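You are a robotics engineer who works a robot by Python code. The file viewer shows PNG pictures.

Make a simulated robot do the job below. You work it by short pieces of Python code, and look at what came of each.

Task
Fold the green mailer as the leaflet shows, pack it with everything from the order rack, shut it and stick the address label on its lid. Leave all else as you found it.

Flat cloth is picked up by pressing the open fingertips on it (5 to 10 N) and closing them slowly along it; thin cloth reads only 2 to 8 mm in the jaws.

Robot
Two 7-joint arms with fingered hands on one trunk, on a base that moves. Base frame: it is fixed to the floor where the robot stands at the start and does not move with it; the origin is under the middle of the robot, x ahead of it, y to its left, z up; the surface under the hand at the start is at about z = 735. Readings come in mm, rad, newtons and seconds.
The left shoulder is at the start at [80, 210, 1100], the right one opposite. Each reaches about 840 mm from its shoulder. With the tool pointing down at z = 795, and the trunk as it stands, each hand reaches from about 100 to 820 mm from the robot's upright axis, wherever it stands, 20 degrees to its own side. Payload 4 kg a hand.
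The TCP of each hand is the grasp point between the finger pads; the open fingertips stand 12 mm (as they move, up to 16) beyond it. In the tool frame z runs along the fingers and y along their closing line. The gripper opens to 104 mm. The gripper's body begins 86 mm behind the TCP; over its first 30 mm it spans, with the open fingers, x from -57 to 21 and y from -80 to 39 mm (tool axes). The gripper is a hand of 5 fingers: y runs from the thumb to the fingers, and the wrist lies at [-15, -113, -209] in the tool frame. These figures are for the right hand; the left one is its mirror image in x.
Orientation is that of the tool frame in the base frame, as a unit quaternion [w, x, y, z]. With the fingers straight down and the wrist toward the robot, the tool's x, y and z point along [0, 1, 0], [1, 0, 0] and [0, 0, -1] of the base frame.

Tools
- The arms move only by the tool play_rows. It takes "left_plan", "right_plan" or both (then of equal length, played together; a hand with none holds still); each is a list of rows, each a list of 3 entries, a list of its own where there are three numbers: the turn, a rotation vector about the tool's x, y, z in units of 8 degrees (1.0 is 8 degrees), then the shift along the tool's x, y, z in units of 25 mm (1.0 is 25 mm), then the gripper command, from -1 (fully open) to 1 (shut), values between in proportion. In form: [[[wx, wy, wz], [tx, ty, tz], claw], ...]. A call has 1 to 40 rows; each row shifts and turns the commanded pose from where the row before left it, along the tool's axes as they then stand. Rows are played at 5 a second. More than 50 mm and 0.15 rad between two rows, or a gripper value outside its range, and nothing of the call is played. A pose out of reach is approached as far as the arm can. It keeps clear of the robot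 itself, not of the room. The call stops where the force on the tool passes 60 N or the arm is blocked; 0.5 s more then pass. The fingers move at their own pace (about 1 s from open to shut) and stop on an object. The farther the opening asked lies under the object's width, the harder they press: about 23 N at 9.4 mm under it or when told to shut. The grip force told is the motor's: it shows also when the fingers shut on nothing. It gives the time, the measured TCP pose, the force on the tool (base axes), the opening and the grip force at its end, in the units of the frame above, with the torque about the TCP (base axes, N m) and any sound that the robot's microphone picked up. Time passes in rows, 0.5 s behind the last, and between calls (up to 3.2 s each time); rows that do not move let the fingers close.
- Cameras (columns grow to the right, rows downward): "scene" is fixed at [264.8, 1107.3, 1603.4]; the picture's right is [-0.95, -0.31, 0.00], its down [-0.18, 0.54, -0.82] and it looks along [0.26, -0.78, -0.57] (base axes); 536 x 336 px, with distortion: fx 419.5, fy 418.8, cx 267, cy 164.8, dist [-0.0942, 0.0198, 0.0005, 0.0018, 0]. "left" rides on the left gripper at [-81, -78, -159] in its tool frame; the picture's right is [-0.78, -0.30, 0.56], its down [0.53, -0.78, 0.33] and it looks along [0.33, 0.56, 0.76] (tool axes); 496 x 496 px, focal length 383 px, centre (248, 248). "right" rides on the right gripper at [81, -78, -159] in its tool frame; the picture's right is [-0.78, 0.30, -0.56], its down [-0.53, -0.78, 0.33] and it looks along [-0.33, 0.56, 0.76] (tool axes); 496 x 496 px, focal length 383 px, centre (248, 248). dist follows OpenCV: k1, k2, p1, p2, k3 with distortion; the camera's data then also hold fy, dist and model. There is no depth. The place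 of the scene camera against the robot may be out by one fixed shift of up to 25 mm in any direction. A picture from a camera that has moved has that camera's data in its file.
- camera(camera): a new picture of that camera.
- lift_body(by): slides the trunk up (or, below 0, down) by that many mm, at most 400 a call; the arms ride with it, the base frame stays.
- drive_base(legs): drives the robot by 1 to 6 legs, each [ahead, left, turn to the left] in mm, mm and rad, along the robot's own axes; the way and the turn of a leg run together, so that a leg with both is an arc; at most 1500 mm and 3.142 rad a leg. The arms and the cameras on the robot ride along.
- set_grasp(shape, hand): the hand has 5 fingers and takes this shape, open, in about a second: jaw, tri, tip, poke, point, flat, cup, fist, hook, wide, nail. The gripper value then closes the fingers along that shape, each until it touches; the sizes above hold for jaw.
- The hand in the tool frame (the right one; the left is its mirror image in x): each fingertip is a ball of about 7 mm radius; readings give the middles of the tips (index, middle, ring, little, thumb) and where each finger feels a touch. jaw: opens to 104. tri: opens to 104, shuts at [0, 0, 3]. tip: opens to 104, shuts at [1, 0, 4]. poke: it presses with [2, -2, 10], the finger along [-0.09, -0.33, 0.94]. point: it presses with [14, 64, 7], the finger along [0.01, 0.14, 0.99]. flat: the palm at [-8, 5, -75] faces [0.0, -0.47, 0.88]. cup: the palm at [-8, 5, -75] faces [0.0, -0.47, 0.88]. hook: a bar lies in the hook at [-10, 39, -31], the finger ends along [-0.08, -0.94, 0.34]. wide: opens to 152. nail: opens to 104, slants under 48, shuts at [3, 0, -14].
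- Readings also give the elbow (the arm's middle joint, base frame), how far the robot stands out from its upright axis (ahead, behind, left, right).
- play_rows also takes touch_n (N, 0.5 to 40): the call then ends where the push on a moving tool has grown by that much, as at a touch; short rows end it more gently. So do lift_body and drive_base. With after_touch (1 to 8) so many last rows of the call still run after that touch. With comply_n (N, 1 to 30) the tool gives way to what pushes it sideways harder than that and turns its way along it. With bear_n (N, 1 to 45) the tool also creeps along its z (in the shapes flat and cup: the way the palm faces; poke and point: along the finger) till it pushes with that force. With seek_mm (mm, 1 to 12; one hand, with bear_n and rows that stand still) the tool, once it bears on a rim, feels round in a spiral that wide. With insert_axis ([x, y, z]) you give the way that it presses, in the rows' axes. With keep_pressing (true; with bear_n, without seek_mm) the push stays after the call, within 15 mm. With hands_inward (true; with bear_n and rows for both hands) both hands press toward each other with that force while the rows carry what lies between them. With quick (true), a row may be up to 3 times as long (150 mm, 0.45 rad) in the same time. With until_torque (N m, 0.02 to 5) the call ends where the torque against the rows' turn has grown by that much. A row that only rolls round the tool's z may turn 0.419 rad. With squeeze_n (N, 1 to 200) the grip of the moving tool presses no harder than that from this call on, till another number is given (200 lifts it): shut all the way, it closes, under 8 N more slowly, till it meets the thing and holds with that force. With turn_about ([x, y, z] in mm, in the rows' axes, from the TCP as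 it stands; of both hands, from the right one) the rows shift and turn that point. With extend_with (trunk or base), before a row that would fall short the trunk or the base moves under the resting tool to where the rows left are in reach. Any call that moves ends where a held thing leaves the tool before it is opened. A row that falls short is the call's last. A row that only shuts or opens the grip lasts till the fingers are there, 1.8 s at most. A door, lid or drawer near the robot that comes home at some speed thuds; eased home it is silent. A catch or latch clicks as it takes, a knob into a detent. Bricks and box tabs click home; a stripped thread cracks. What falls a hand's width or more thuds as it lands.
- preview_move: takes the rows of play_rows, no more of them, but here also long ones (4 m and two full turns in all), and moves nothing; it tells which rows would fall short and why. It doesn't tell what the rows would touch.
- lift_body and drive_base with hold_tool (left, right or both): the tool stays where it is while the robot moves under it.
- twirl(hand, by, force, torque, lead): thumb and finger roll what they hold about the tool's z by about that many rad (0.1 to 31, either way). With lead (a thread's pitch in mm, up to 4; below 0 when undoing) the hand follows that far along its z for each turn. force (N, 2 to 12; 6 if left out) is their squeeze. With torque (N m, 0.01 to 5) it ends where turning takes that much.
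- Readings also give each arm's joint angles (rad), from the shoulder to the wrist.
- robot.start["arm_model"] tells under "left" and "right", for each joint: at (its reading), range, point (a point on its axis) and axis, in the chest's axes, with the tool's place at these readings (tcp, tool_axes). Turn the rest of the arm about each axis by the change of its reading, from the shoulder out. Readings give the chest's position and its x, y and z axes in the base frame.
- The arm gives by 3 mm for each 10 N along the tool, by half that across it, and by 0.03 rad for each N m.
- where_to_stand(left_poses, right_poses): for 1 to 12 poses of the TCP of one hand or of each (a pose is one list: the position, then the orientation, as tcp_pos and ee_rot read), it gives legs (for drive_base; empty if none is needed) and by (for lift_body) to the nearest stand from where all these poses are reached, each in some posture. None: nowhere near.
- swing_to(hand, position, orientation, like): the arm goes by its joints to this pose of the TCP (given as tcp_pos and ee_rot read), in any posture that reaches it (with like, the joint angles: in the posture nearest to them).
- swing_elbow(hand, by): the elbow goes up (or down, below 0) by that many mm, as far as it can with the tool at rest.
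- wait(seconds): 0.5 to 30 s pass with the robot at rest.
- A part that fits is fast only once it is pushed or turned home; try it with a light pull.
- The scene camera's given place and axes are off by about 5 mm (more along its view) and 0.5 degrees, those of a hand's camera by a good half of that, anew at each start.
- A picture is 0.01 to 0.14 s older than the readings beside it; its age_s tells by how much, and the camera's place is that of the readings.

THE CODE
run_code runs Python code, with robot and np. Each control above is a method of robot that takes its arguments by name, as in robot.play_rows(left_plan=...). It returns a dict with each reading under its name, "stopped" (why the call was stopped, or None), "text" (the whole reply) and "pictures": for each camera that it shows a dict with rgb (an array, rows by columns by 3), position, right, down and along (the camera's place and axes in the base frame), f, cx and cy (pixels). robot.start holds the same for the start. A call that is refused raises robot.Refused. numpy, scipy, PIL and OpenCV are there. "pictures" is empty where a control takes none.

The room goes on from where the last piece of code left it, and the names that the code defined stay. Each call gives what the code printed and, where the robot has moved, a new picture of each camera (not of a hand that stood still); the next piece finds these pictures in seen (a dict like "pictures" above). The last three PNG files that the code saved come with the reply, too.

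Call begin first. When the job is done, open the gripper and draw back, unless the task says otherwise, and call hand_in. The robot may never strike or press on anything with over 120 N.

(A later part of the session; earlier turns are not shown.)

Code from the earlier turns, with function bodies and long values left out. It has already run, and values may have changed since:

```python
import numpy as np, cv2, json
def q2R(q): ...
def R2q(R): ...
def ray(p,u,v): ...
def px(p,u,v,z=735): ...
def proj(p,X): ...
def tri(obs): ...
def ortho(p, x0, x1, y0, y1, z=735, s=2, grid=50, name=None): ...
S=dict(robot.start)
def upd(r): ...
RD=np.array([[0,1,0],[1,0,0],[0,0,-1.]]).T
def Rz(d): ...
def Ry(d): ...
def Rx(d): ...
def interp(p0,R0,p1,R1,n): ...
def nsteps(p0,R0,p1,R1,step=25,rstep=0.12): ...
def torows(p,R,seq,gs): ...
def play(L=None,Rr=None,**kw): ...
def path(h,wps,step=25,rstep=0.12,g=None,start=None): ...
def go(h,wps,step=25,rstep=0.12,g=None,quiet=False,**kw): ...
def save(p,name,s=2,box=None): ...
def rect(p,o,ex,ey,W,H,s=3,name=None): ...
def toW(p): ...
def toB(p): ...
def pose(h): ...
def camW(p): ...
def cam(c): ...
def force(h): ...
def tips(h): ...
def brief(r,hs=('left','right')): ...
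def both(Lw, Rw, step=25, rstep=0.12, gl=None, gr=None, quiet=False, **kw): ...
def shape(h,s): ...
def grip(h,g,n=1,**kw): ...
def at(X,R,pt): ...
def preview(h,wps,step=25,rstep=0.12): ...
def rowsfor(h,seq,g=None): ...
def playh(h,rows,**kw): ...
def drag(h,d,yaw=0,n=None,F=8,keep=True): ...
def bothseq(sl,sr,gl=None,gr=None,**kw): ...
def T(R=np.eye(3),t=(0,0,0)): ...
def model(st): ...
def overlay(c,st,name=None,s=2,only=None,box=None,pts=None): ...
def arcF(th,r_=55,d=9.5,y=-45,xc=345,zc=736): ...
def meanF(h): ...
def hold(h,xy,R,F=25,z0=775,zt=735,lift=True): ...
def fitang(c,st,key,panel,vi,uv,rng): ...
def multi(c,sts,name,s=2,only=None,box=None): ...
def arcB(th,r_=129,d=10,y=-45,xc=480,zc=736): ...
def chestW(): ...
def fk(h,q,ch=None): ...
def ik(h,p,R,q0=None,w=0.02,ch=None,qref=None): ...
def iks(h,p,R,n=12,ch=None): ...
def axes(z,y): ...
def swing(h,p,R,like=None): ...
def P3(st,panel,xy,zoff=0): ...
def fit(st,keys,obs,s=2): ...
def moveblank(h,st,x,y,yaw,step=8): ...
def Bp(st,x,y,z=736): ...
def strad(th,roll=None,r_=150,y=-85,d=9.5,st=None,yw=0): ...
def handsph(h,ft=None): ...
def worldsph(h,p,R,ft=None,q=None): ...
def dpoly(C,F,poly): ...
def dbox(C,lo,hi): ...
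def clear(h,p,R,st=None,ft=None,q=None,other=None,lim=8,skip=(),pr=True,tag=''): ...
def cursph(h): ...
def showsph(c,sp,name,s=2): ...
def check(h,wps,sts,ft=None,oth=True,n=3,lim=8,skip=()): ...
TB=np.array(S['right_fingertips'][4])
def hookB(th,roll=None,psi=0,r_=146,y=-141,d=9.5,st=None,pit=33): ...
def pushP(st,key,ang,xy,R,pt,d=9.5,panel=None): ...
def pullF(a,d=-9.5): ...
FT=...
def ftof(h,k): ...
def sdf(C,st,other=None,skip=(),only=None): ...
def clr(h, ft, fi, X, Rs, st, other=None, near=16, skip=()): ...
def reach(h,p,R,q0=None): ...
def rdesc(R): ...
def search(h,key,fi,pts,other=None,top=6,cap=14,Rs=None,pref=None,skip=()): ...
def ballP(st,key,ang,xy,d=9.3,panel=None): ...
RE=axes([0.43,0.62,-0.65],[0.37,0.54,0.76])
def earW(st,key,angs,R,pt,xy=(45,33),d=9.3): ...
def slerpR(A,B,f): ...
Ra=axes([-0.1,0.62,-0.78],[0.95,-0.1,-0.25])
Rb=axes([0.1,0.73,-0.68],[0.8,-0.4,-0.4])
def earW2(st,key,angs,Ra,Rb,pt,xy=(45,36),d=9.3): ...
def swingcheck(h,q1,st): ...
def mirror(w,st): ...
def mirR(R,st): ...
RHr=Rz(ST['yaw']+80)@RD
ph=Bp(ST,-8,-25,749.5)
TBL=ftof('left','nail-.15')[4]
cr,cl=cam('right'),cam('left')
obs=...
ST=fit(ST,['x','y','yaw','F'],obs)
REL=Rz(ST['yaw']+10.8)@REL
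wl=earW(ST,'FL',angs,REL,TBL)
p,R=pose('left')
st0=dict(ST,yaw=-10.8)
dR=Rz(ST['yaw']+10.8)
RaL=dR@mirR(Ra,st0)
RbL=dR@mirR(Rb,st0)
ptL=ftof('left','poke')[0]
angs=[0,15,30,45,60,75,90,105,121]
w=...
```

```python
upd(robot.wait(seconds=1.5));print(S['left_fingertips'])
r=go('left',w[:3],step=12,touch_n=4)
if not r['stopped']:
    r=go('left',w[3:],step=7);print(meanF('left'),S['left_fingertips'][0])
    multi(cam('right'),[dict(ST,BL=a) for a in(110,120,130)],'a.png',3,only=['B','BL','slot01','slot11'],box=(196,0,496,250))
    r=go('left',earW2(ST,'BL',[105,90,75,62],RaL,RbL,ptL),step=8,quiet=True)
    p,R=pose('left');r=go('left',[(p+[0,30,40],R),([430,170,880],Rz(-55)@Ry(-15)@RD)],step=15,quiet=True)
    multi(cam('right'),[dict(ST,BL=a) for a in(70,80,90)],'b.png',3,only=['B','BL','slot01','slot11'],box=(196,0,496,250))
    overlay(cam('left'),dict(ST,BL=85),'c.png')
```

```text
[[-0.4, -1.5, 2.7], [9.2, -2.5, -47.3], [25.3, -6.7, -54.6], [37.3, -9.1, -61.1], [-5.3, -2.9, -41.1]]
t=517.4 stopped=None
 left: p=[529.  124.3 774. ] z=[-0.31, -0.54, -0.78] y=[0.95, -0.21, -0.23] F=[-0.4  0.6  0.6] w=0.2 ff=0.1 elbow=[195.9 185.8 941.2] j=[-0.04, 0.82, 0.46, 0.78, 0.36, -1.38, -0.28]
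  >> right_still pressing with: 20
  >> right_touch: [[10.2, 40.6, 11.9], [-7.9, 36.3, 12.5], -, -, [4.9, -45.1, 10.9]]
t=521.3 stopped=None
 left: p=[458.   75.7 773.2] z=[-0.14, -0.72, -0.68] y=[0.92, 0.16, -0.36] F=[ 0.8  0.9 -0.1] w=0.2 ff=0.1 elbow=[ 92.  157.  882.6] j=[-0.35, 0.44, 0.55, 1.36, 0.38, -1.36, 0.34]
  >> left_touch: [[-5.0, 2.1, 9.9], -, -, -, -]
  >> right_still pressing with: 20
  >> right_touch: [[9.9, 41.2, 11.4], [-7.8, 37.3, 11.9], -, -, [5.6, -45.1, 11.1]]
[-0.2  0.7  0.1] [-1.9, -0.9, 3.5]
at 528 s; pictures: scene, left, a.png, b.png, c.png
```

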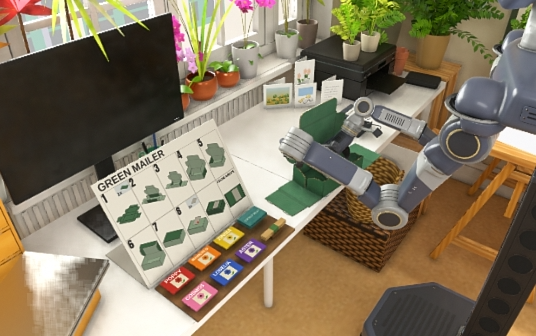

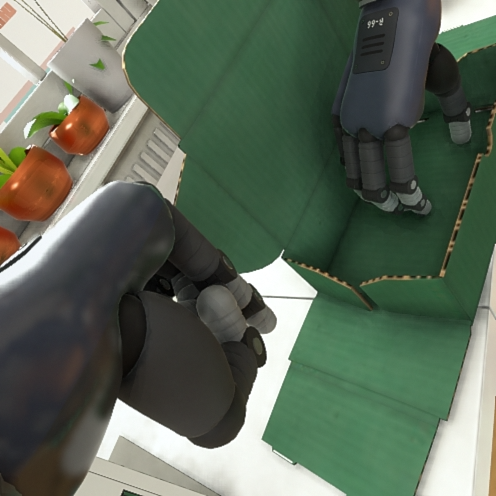

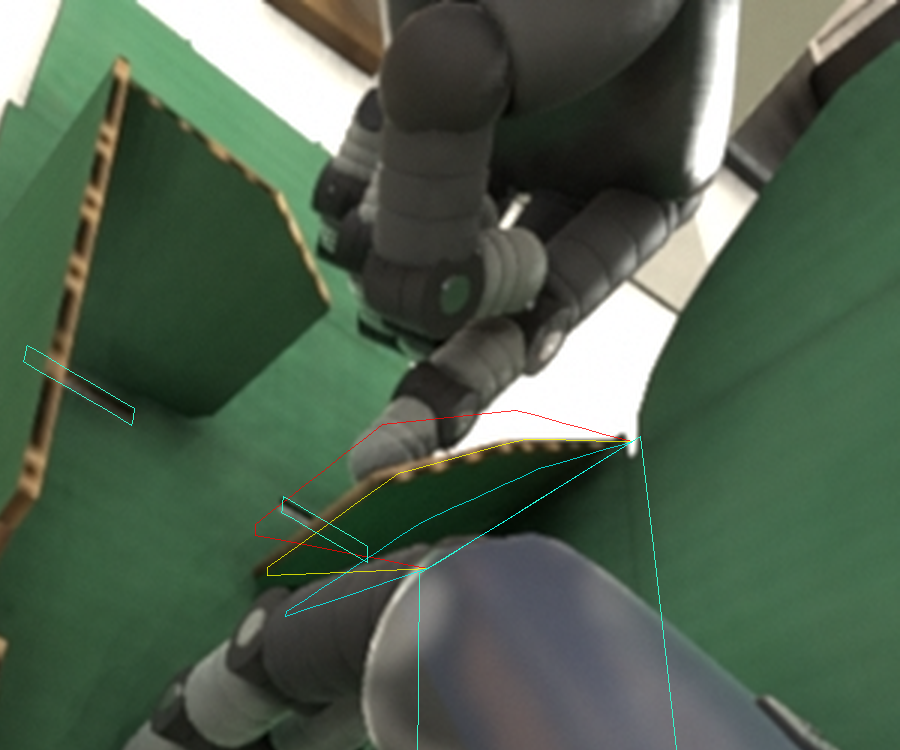

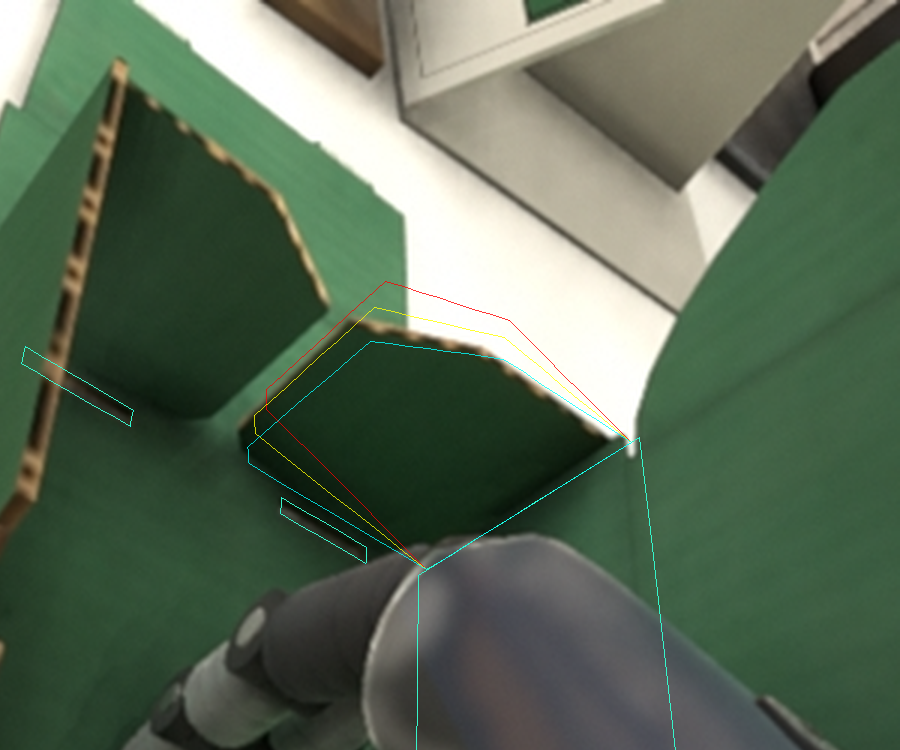

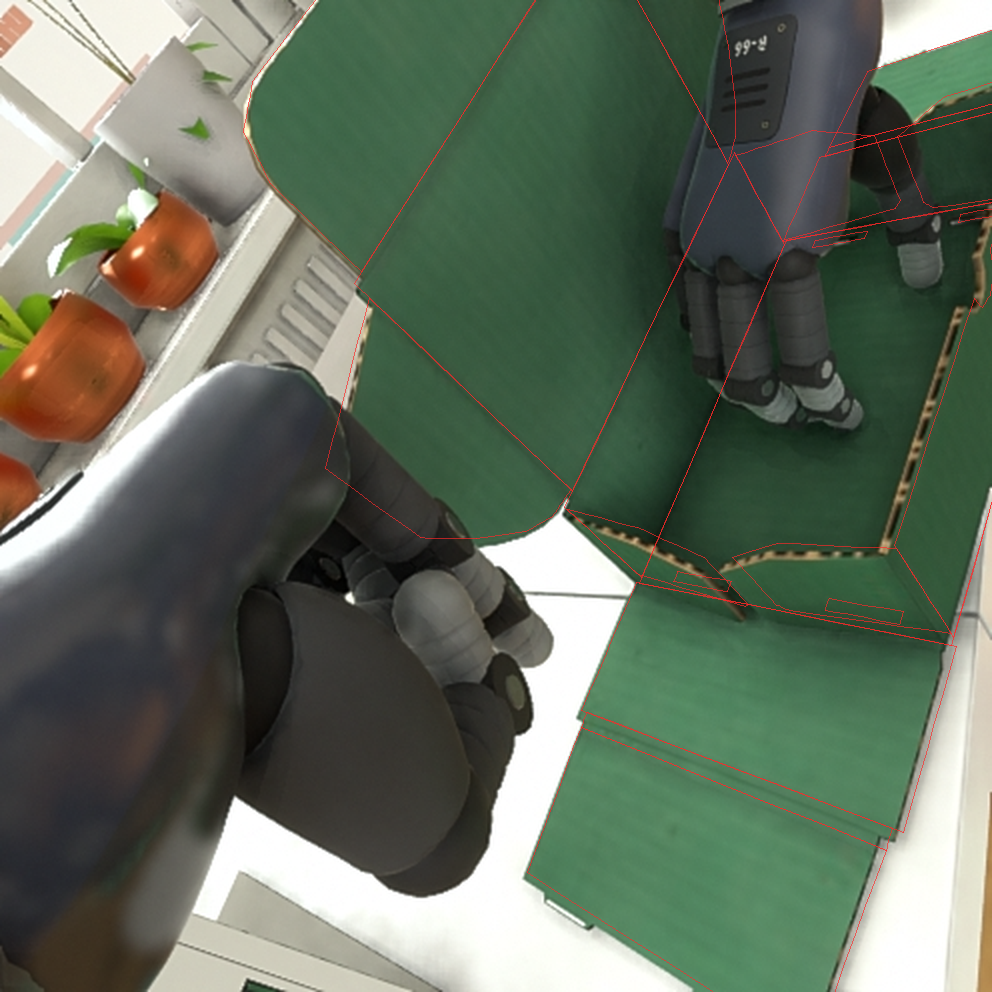

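```python
ST.update(BL=79,x=423.5)
Rn=Rz(-35)@Ry(-45)@RD
def lidpt(B,d,y=85,r_=150): return at((model(dict(ST,B=B))[0]['B']@np.array([r_,y,d,1.]))[:3],Rn,ptL)
w=[lidpt(90,45,110),lidpt(90,16),lidpt(87,9.3),lidpt(90,40)]
check('left',w,[ST,ST,dict(ST,B=87),ST])
r=go('left',w[:2],step=12,quiet=True);r=go('left',w[2:3],step=3,quiet=True);r=go('left',w[3:]+[([420,170,890],Rz(-55)@Ry(-15)@RD)],step=12,quiet=True)
multi(cam('left'),[dict(ST,B=a) for a in(87,90)],'a.png',2,only=['B','lid','DL','DR','tuck'])
shape('left','jaw');grip('left',0.2,2);print(S['left_fingertips'])
```

```text
0 [460.5  94.9 887.6] err 0 mar 0.84 clear
1 [485.4  65.8 887.6] err 0 mar 0.92 lid/middle2:3 lid/middle1:3 lid/index3:7 tuck/middle2:4 tuck/middle1:4 DL/middle2:3 DL/middle1:3 DL/ring2:6
2 [499.8  63.6 887.8] err 0 mar 0.98 lid/middle2:-2 lid/middle1:-2 lid/index3:1 tuck/middle2:0 tuck/middle1:0 DL/middle2:-1 DL/middle1:-1 DL/ring2:2
3 [461.7  69.4 887.6] err 0 mar 0.84 clear
[[-6.4, 27.7, 3.8], [10.8, 27.9, 4.3], [26.8, 28.2, 0.3], [42.1, 30.4, -12.5], [0.2, -28.4, 3.4]]
at 538 s; pictures: scene, left, a.png
```

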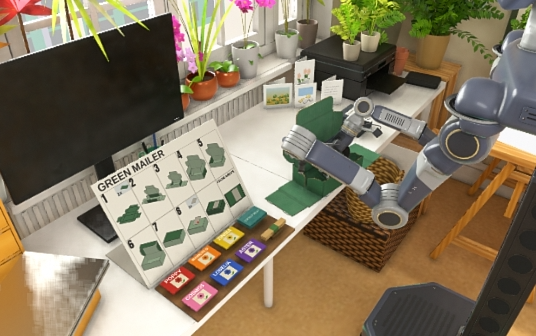

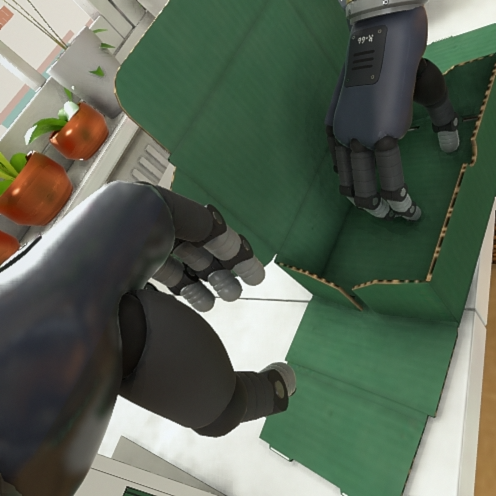

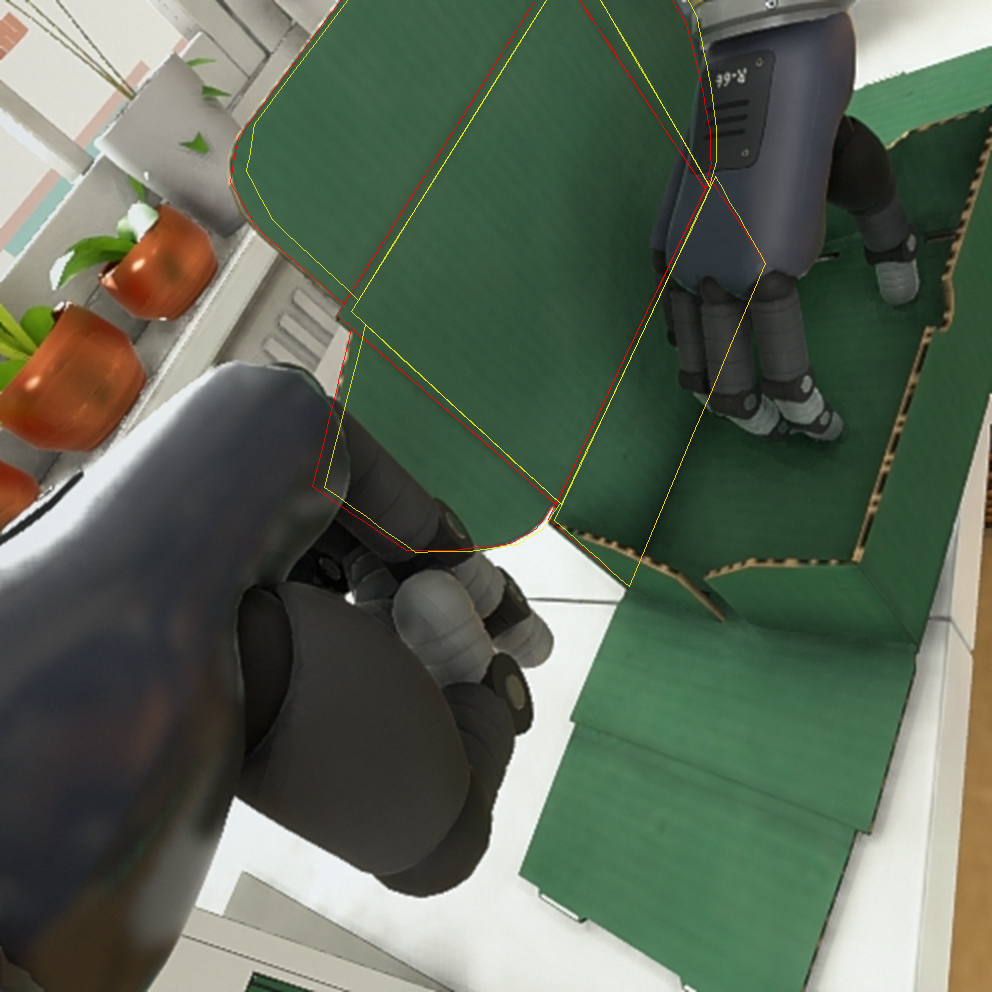

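```python
ST.update(B=87);FT['jaw.2']=[[6.4,27.7,3.8],[-10.8,27.9,4.3],[-26.8,28.2,.3],[-42.1,30.4,-12.5],[0,-28.4,3.4]]
p,R=pose('right')
r=go('right',[(p+[0,0,10],R)],step=3,quiet=True)
r=go('right',[(p+[-5,-10,95],R),([340,-190,880],Rz(60)@Ry(-20)@RD)],step=18,quiet=True)
shape('right','nail');grip('right',-0.15,2)
RH=Rz(ST['yaw']-85)@RD;ph=Bp(ST,-10,48,749.5)
w=[(ph+[-15,25,105],RH),(ph+[0,0,80],RH),(ph+[0,0,25],RH),(ph,RH)]
check('left',w,ST,skip=('base',))
r=go('left',w[:3],step=18,quiet=True)
r=hold('left',ph[:2],RH,22)
cl,cr=cam('left'),cam('right');overlay(cl,ST,'a.png');overlay(cr,ST,'b.png')
```

```text
0 [405.9  59.7 854.5] err 0 mar 0.70 clear
1 [420.9  34.7 829.5] err 0 mar 0.74 clear
2 [420.9  34.7 774.5] err 0 mar 0.78 clear
3 [420.9  34.7 749.5] err 0 mar 0.80 table/middle3:2 table/index3:2 table/thumb3:3 FL/thumb1:6
t=553.0 stopped=None
 left: p=[421.7  32.6 749.9] z=[0.0, 0.0, -1.0] y=[-0.07, -1.0, -0.0] F=[-2.   1.2 23.5] w=42.5 ff=0.0 elbow=[146.7 175.4 906.3] j=[-0.18, 0.63, 0.09, 1.05, 0.6, -1.63, -1.48]
  >> left_mean force: [-1.82, 1.31, 17.11]
  >> left_still pressing with: 22
  >> left_touch: [[-9.2, 28.5, 11.8], [6.6, 27.1, 11.0], -, -, [-3.5, -32.5, 12.0]]
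  >> right_mean force: [0.04, -0.11, -0.09]
[[412.7   5.7 746.2]
 [430.6   4.1 745.6]
 [446.5   2.7 749.7]
 [461.6  -0.5 762.5]
 [423.   61.6 746.7]]
at 553 s; pictures: scene, right, left, a.png, b.png
```

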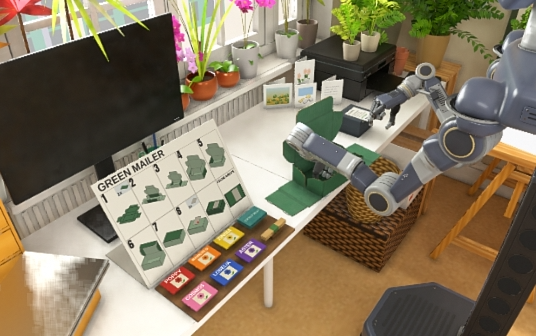

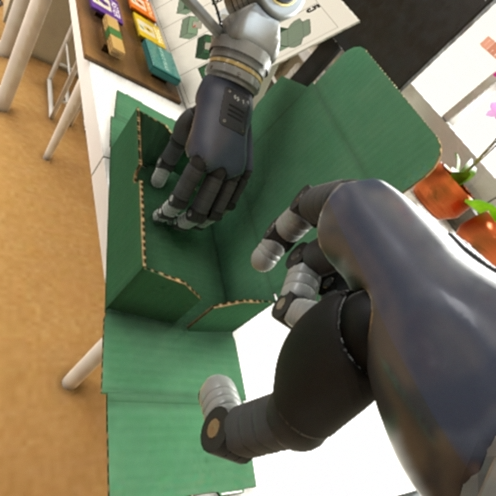

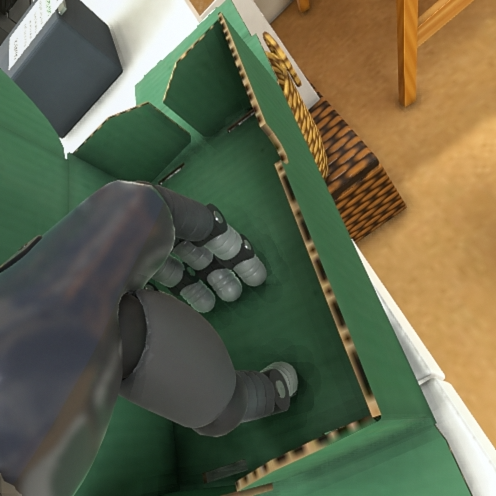

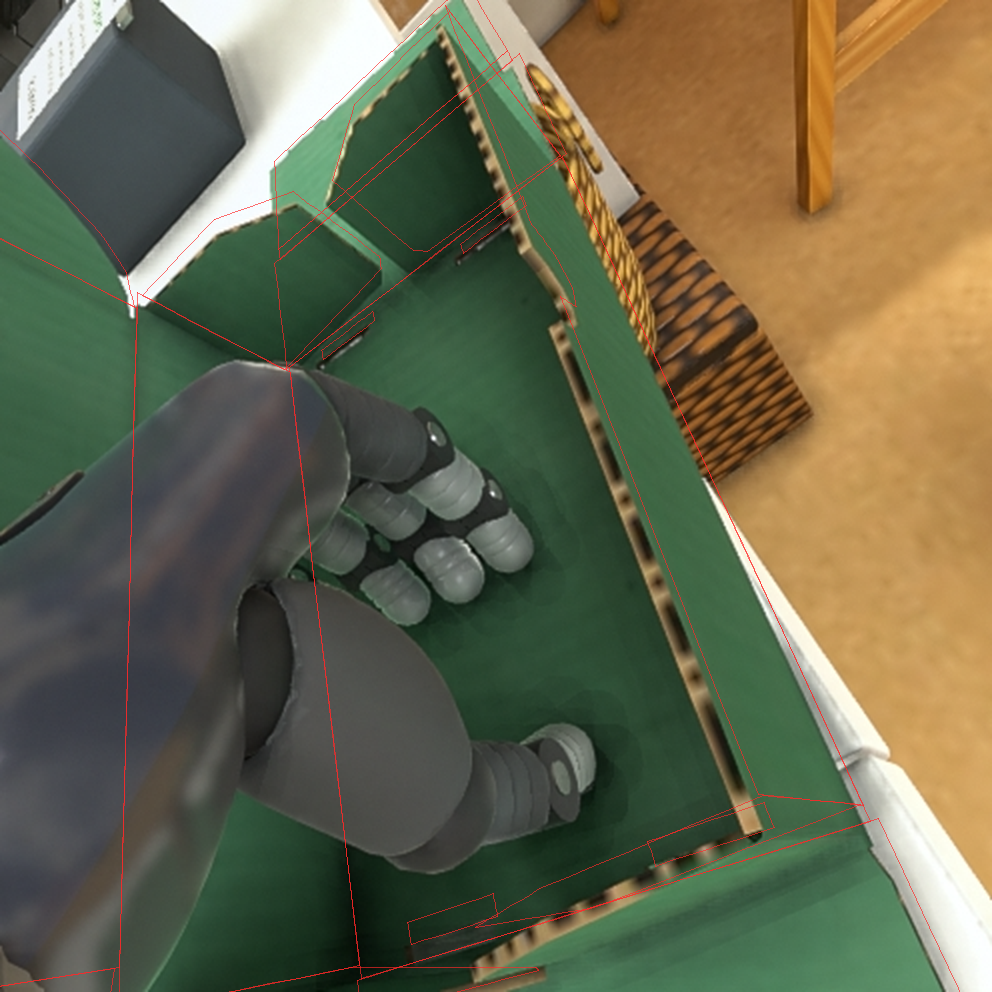

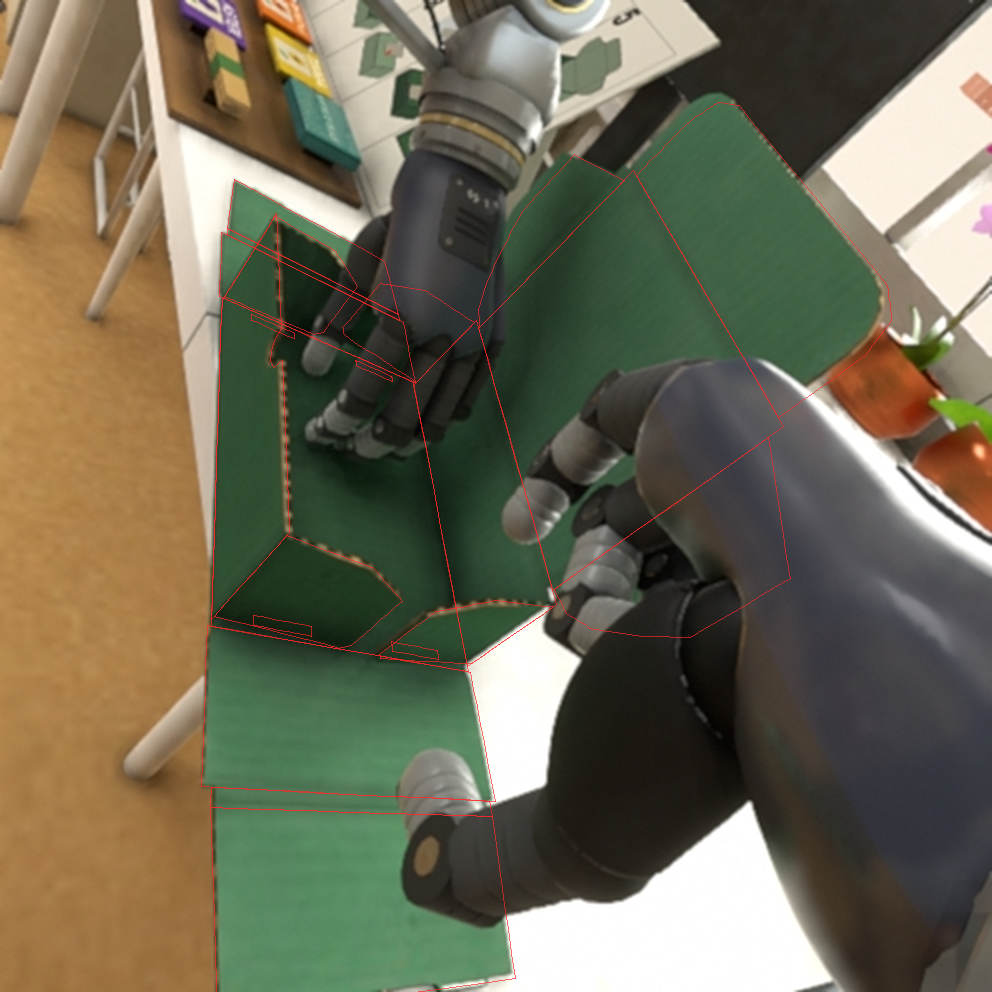

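```python
ST.update(x=424,y=-12.5,F=90)
def sideW(st,S_,I_,R,pt,r_=51,bx=-50,d=9.3,side='R'):
    s_=dict(st,**{'S'+side:S_,'I'+side:I_});F=model(s_)[0]['I'+side]
    return at((F@np.array([r_,bx if side=='R' else -bx,-d,1.]))[:3],R,pt),s_
RS1=Rz(ST['yaw']+75)@Ry(-35)@RD;RS2=Rz(ST['yaw']+85)@Ry(-45)@RD
seq=[(0,0,85,-50,-40,0),(0,0,85,-50,15,0),(0,0,51,-50,15,0),(5,6,51,-50,9.3,0),(20,12,51,-48,9.3,0),(35,12,50,-44,9.3,.1),(50,12,49,-38,9.3,.2),(65,12,48,-32,9.3,.3),(80,12,48,-25,9.3,.5),(90,14,48,-20,9.3,.7),(90,35,48,-18,9.3,1),(90,55,48,-18,9.3,1),(90,75,48,-18,9.3,1),(90,95,48,-18,9.3,1)]
ws=[sideW(ST,a,b,slerpR(RS1,RS2,f),TB,r_,bx,d) for a,b,r_,bx,d,f in seq]
w=[x[0] for x in ws];check('right',w,[x[1] for x in ws],n=2);preview('right',w)
```

```text
0 [ 348.5 -234.8  792.4] err 0 mar 0.38 clear
1 [ 348.5 -234.8  737.4] err 0 mar 0.44 clear
2 [ 353.6 -201.2  737.4] err 0 mar 0.49 IR/thumb3:6 IR/thumb2:-2 IR/thumb1:7
3 [ 353.5 -201.7  759.7] err 0 mar 0.46 IR/thumb2:-1 IR/thumb3:0
4 [ 356.7 -194.1  796.9] err 0 mar 0.46 IR/thumb3:0 IR/thumb2:4
5 [ 362.5 -178.8  825.2] err 0 mar 0.50 IR/thumb3:0 IR/thumb2:8
6 [ 371.1 -157.6  848.2] err 0 mar 0.56 IR/thumb3:-1
7 [ 380.5 -131.6  864.5] err 0 mar 0.64 IR/thumb3:-1
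8 [ 390.7 -103.   874.7] err 0 mar 0.70 IR/thumb3:-1
9 [397.8 -81.5 877.4] err 0 mar 0.73 IR/thumb3:-1
10 [400.6 -64.  874.6] err 0 mar 0.72 IR/thumb3:-1
11 [402.9 -49.  864.6] err 0 mar 0.75 IR/thumb3:-1 IR/thumb2:5
12 [404.6 -38.1 850.2] err 0 mar 0.76 IR/thumb2:-1 IR/thumb3:-1
13 [405.4 -32.6 833.1] err 0 mar 0.76 IR/thumb2:-8 IR/thumb3:-7 otherhand/index3:5
every row is in reach
at 553 s; pictures: scene
```

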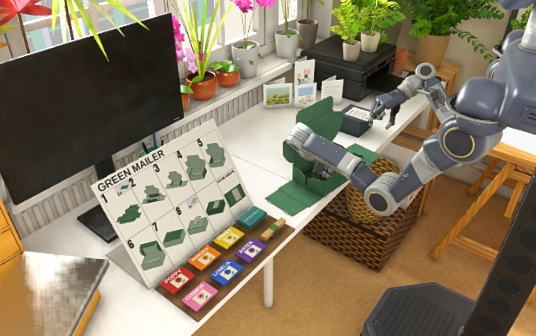

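```python
r=go('right',[(w[0][0]+[0,0,40],w[0][1])]+w[:2],step=15,quiet=True)
r=go('right',w[2:3],step=6,touch_n=4)
if not r['stopped']:
    r=go('right',w[3:8],step=8);print(meanF('right'))
    overlay(cam('right'),ws[7][1],'a.png');overlay(cam('left'),ws[7][1],'b.png')
```

```text
t=558.0 stopped=None
 right: p=[ 352.8 -201.1  736.6] z=[0.23, 0.52, -0.82] y=[0.33, 0.75, 0.57] F=[ 0.2 -1.  -0.2] w=59.9 ff=0.1 elbow=[  41.7 -225.7  866.1] j=[0.31, 0.22, 0.32, 1.23, 1.15, -1.72, -1.76]
  >> left_still pressing with: 22
  >> left_touch: [[-9.6, 29.7, 11.2], -, -, -, [-4.8, -32.0, 10.2]]
t=563.0 stopped=None
 right: p=[ 382.2 -131.5  864.4] z=[0.22, 0.57, -0.79] y=[0.28, 0.74, 0.61] F=[-0.4 -1.5  0.6] w=60.1 ff=0.1 elbow=[  58.8 -222.8  867.8] j=[0.16, 0.3, 0.26, 1.53, 1.25, -1.7, -1.34]
  >> left_still pressing with: 22
  >> left_touch: [[-9.6, 29.7, 10.5], -, -, -, [-4.1, -31.6, 10.6]]
  >> right_touch: [-, -, -, -, [1.1, -32.5, -3.5]]
[-0.1 -1.  -0. ]
at 564 s; pictures: scene, right, a.png, b.png
```

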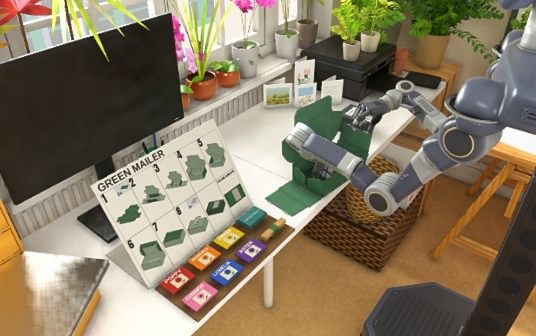

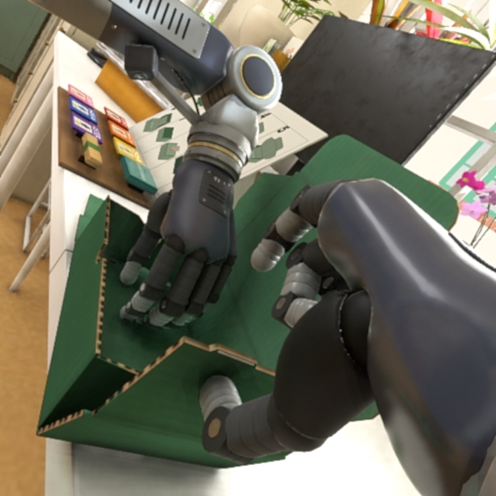

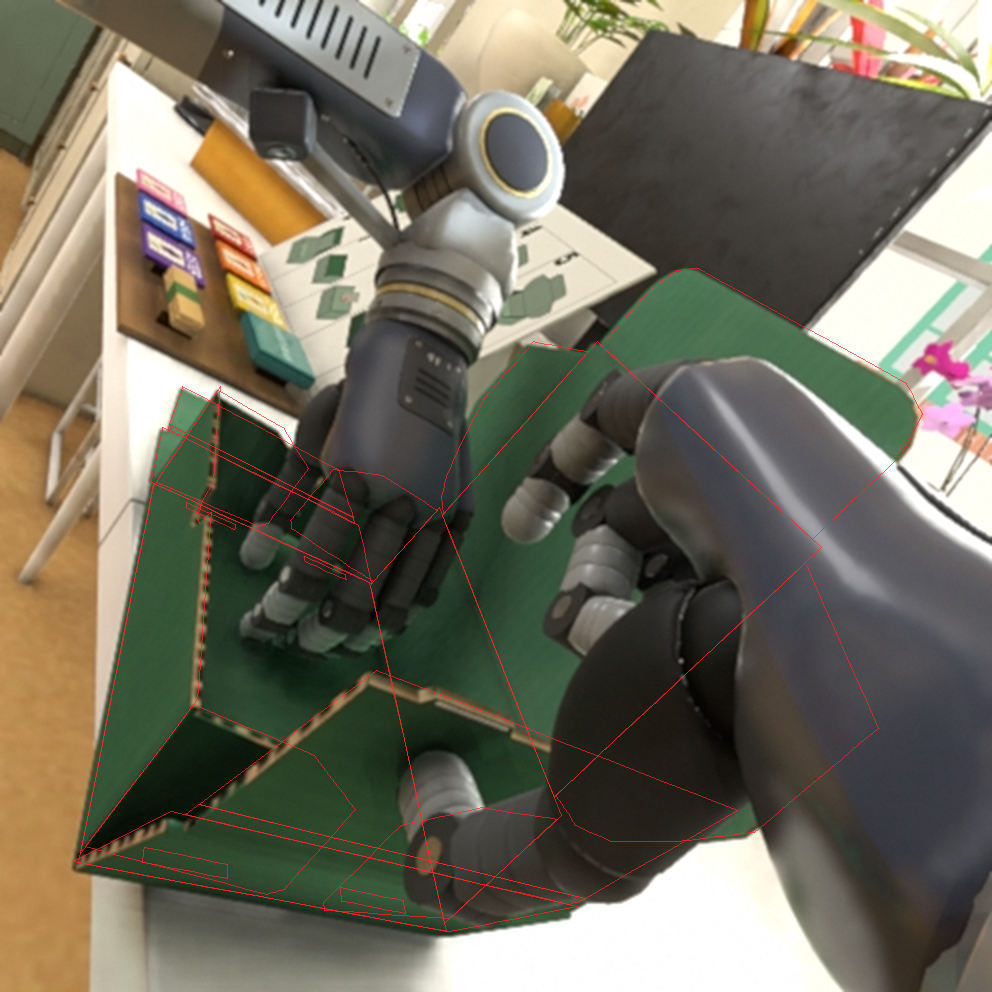

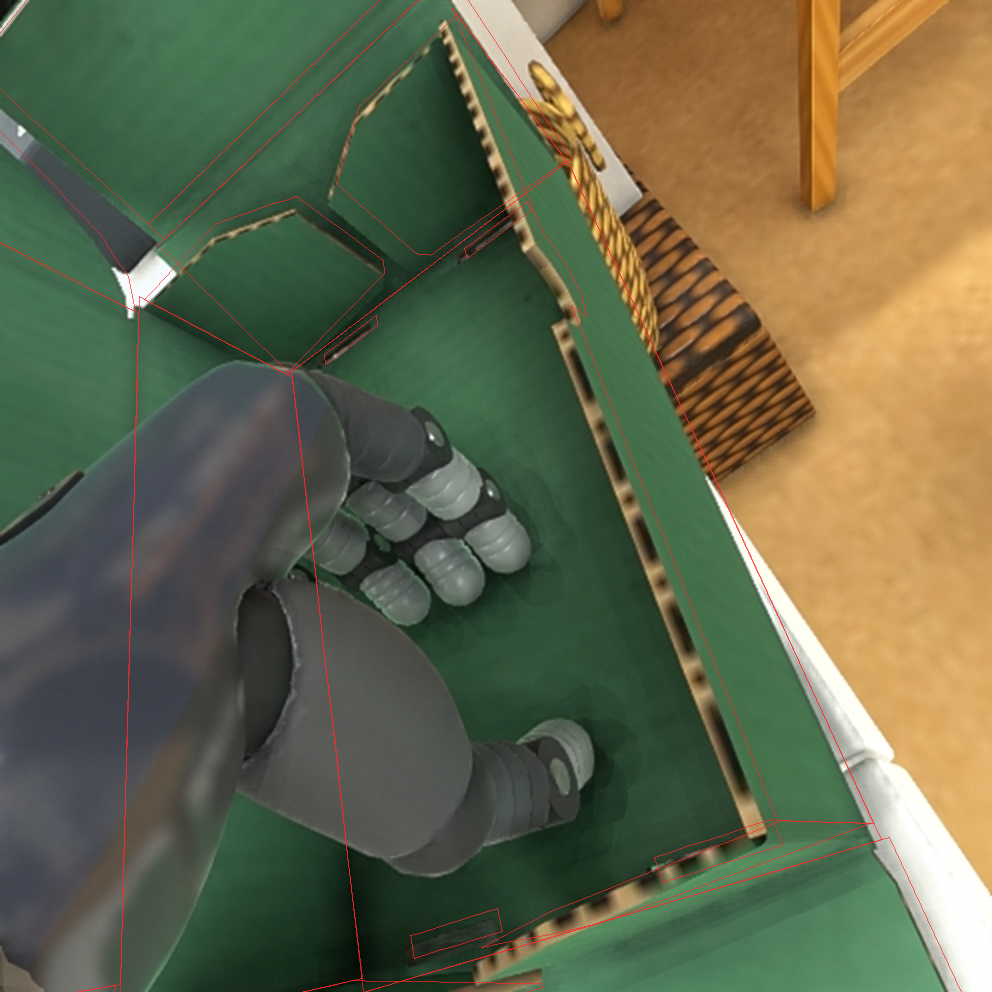

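```python
r=go('right',w[8:10],step=7,quiet=True);print(meanF('right'))
overlay(cam('left'),ws[9][1],'c.png',1.5)
r=go('right',w[10:12],step=6);print(meanF('right'))
overlay(cam('right'),ws[11][1],'a.png');overlay(cam('left'),ws[11][1],'b.png')
```

```text
[-0.  -0.7  0.4]
t=569.2 stopped=None
 right: p=[404.2 -48.8 866.8] z=[0.17, 0.69, -0.7] y=[0.17, 0.68, 0.71] F=[ 0.1 -2.   0.6] w=59.9 ff=0.0 elbow=[  72.9 -210.4  872.5] j=[0.01, 0.35, 0.2, 1.36, 1.36, -1.55, -1.44]
  >> left_still pressing with: 22
  >> left_touch: [[-10.2, 28.7, 10.9], -, -, -, [-5.0, -32.3, 11.0]]
  >> right_touch: [-, -, -, -, [-3.9, -36.2, 3.7]]
[-0.2 -0.8  1.4]
at 570 s; pictures: scene, right, c.png, a.png, b.png
```

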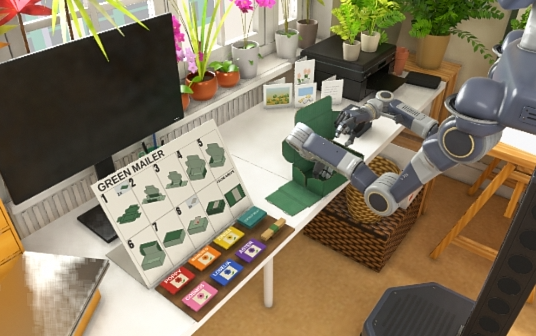

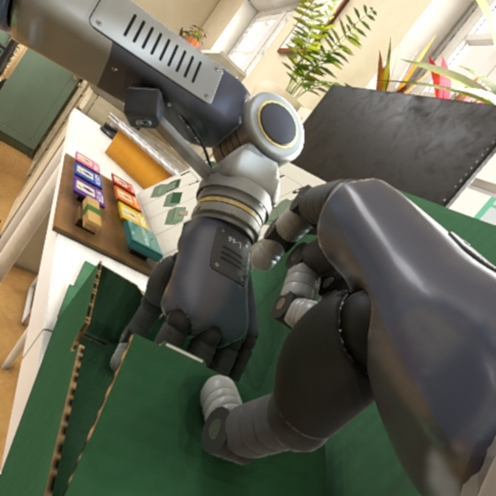

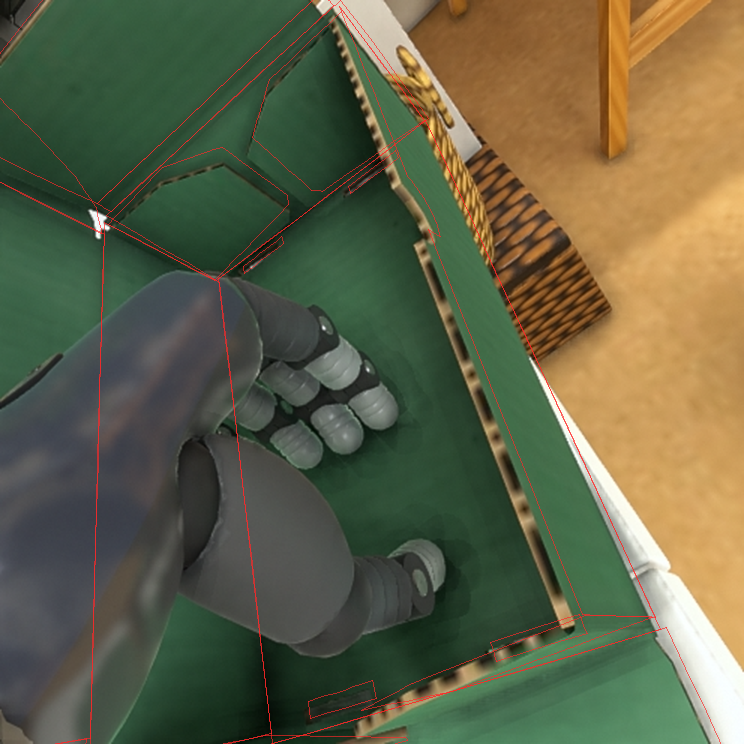

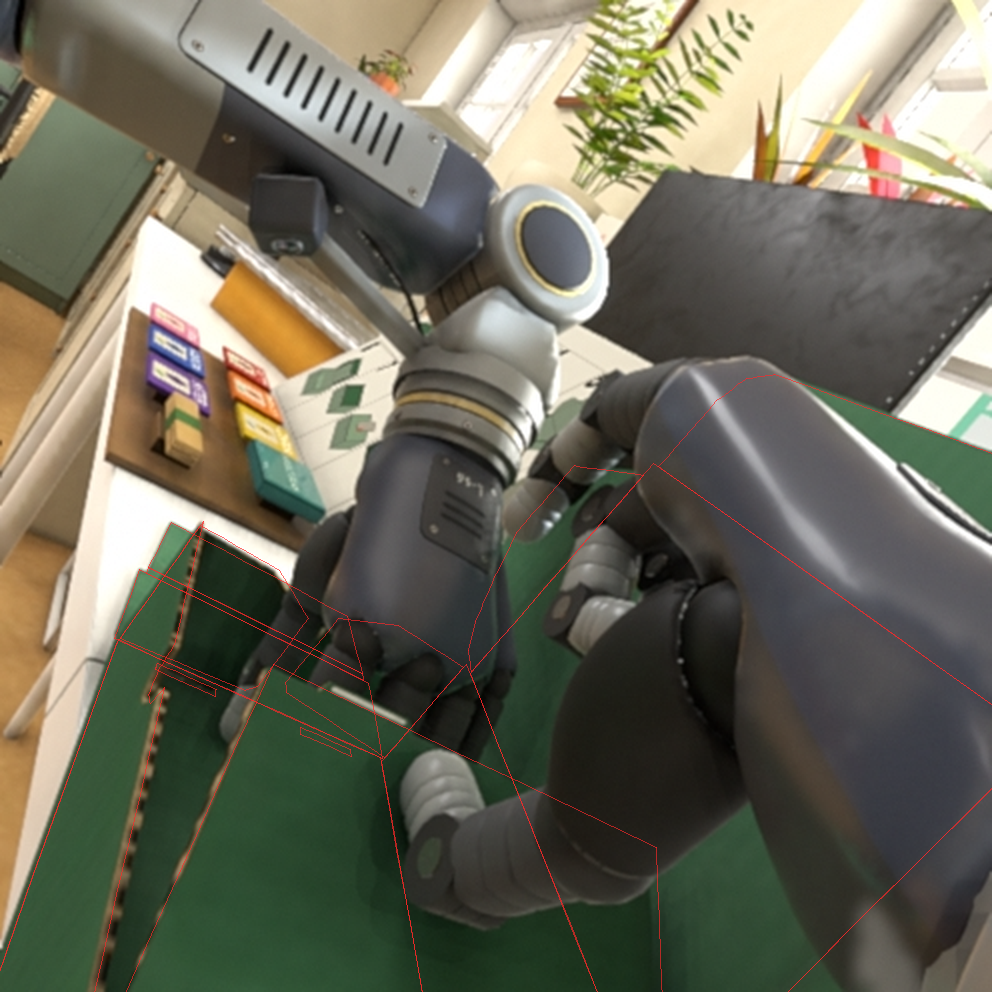

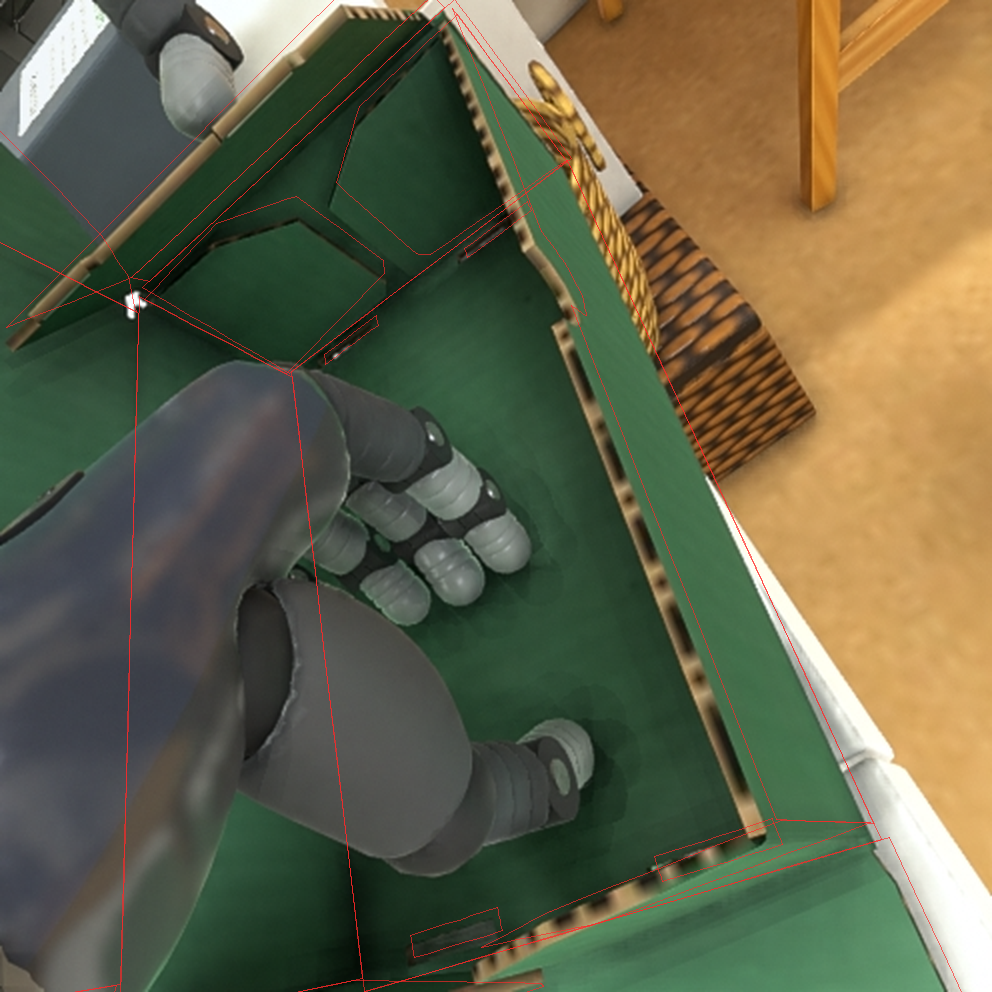

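```python
FT['nail-.4']=[[-.5,42.7,2.5],[-9,-3.9,-48],[-25,-7,-55],[-36,-7.8,-62],[-.8,-44,1.5]]
TB4=np.array(FT['nail-.4'][4])
for yaw,pit in((85,50),(75,50),(85,58)):
    R3=Rz(ST['yaw']+yaw)@Ry(-pit)@RD
    ws=[sideW(ST,90,b,R3,TB4,44,-18) for b in(65,80,92,102)];print(yaw,pit)
    check('right',[x[0] for x in ws],[x[1] for x in ws],ft=ftof('right','nail-.4'),n=1,lim=14)
```

```text
85 50
0 [401.5 -50.7 868.6] err 0 mar 0.56 IR/thumb3:0 IR/thumb2:12
1 [402.5 -44.3 857.8] err 0 mar 0.65 IR/thumb3:0 IR/thumb2:8
2 [403.  -41.2 848.3] err 0 mar 0.69 IR/thumb3:0 IR/thumb2:5
3 [403.1 -40.2 840. ] err 0 mar 0.70 bR/thumb2:13 IR/thumb3:0 IR/thumb2:2
75 50
0 [406.1 -52.1 868.6] err 0 mar 0.68 IR/thumb3:0 IR/thumb2:12
1 [407.  -45.7 857.8] err 0 mar 0.73 IR/thumb3:0 IR/thumb2:8
2 [407.5 -42.6 848.3] err 0 mar 0.76 IR/thumb3:0 IR/thumb2:5
3 [407.7 -41.5 840. ] err 0 mar 0.78 IR/thumb3:0 IR/thumb2:2
85 58
0 [400.3 -55.7 872. ] err 0 mar 0.52 IR/thumb3:0 IR/thumb2:10
1 [401.3 -49.2 861.3] err 0 mar 0.58 IR/thumb3:0 IR/thumb2:6
2 [401.8 -46.2 851.7] err 0 mar 0.61 IR/thumb3:0 IR/thumb2:2
3 [401.9 -45.1 843.5] err 0 mar 0.61 bR/thumb2:8 bR/thumb1:11 IR/thumb2:-1 IR/thumb3:0 IR/thumb1:11
at 570 s; pictures: none, as the robot has not moved
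```

```python
R3=Rz(ST['yaw']+80)@Ry(-50)@RD
ws=[sideW(ST,90,b,R3,TB4,44,-18) for b in(50,65,80,92,102)]
r=go('right',[ws[0][0]],g=-0.4,step=3,quiet=True);grip('right',-0.4,2)
r=go('right',[x[0] for x in ws[1:]],step=5);print(meanF('right'))
overlay(cam('left'),ws[-1][1],'a.png');overlay(cam('right'),ws[-1][1],'b.png',1.5)
```

```text
t=575.1 stopped=None
 right: p=[405.2 -41.7 840.2] z=[0.24, 0.73, -0.64] y=[0.21, 0.61, 0.77] F=[ 0.1 -0.5  0.8] w=73.7 ff=0.1 elbow=[  49.9 -209.2  862.6] j=[-0.03, 0.26, 0.22, 1.32, 1.46, -1.43, -1.56]
  >> left_still pressing with: 22
  >> left_touch: [[-9.7, 28.6, 11.2], -, -, -, [-4.7, -31.4, 11.0]]
  >> right_touch: [-, -, -, -, [5.0, -48.7, 11.1]]
[0.2 0.6 1.7]
at 576 s; pictures: scene, right, a.png, b.png
```

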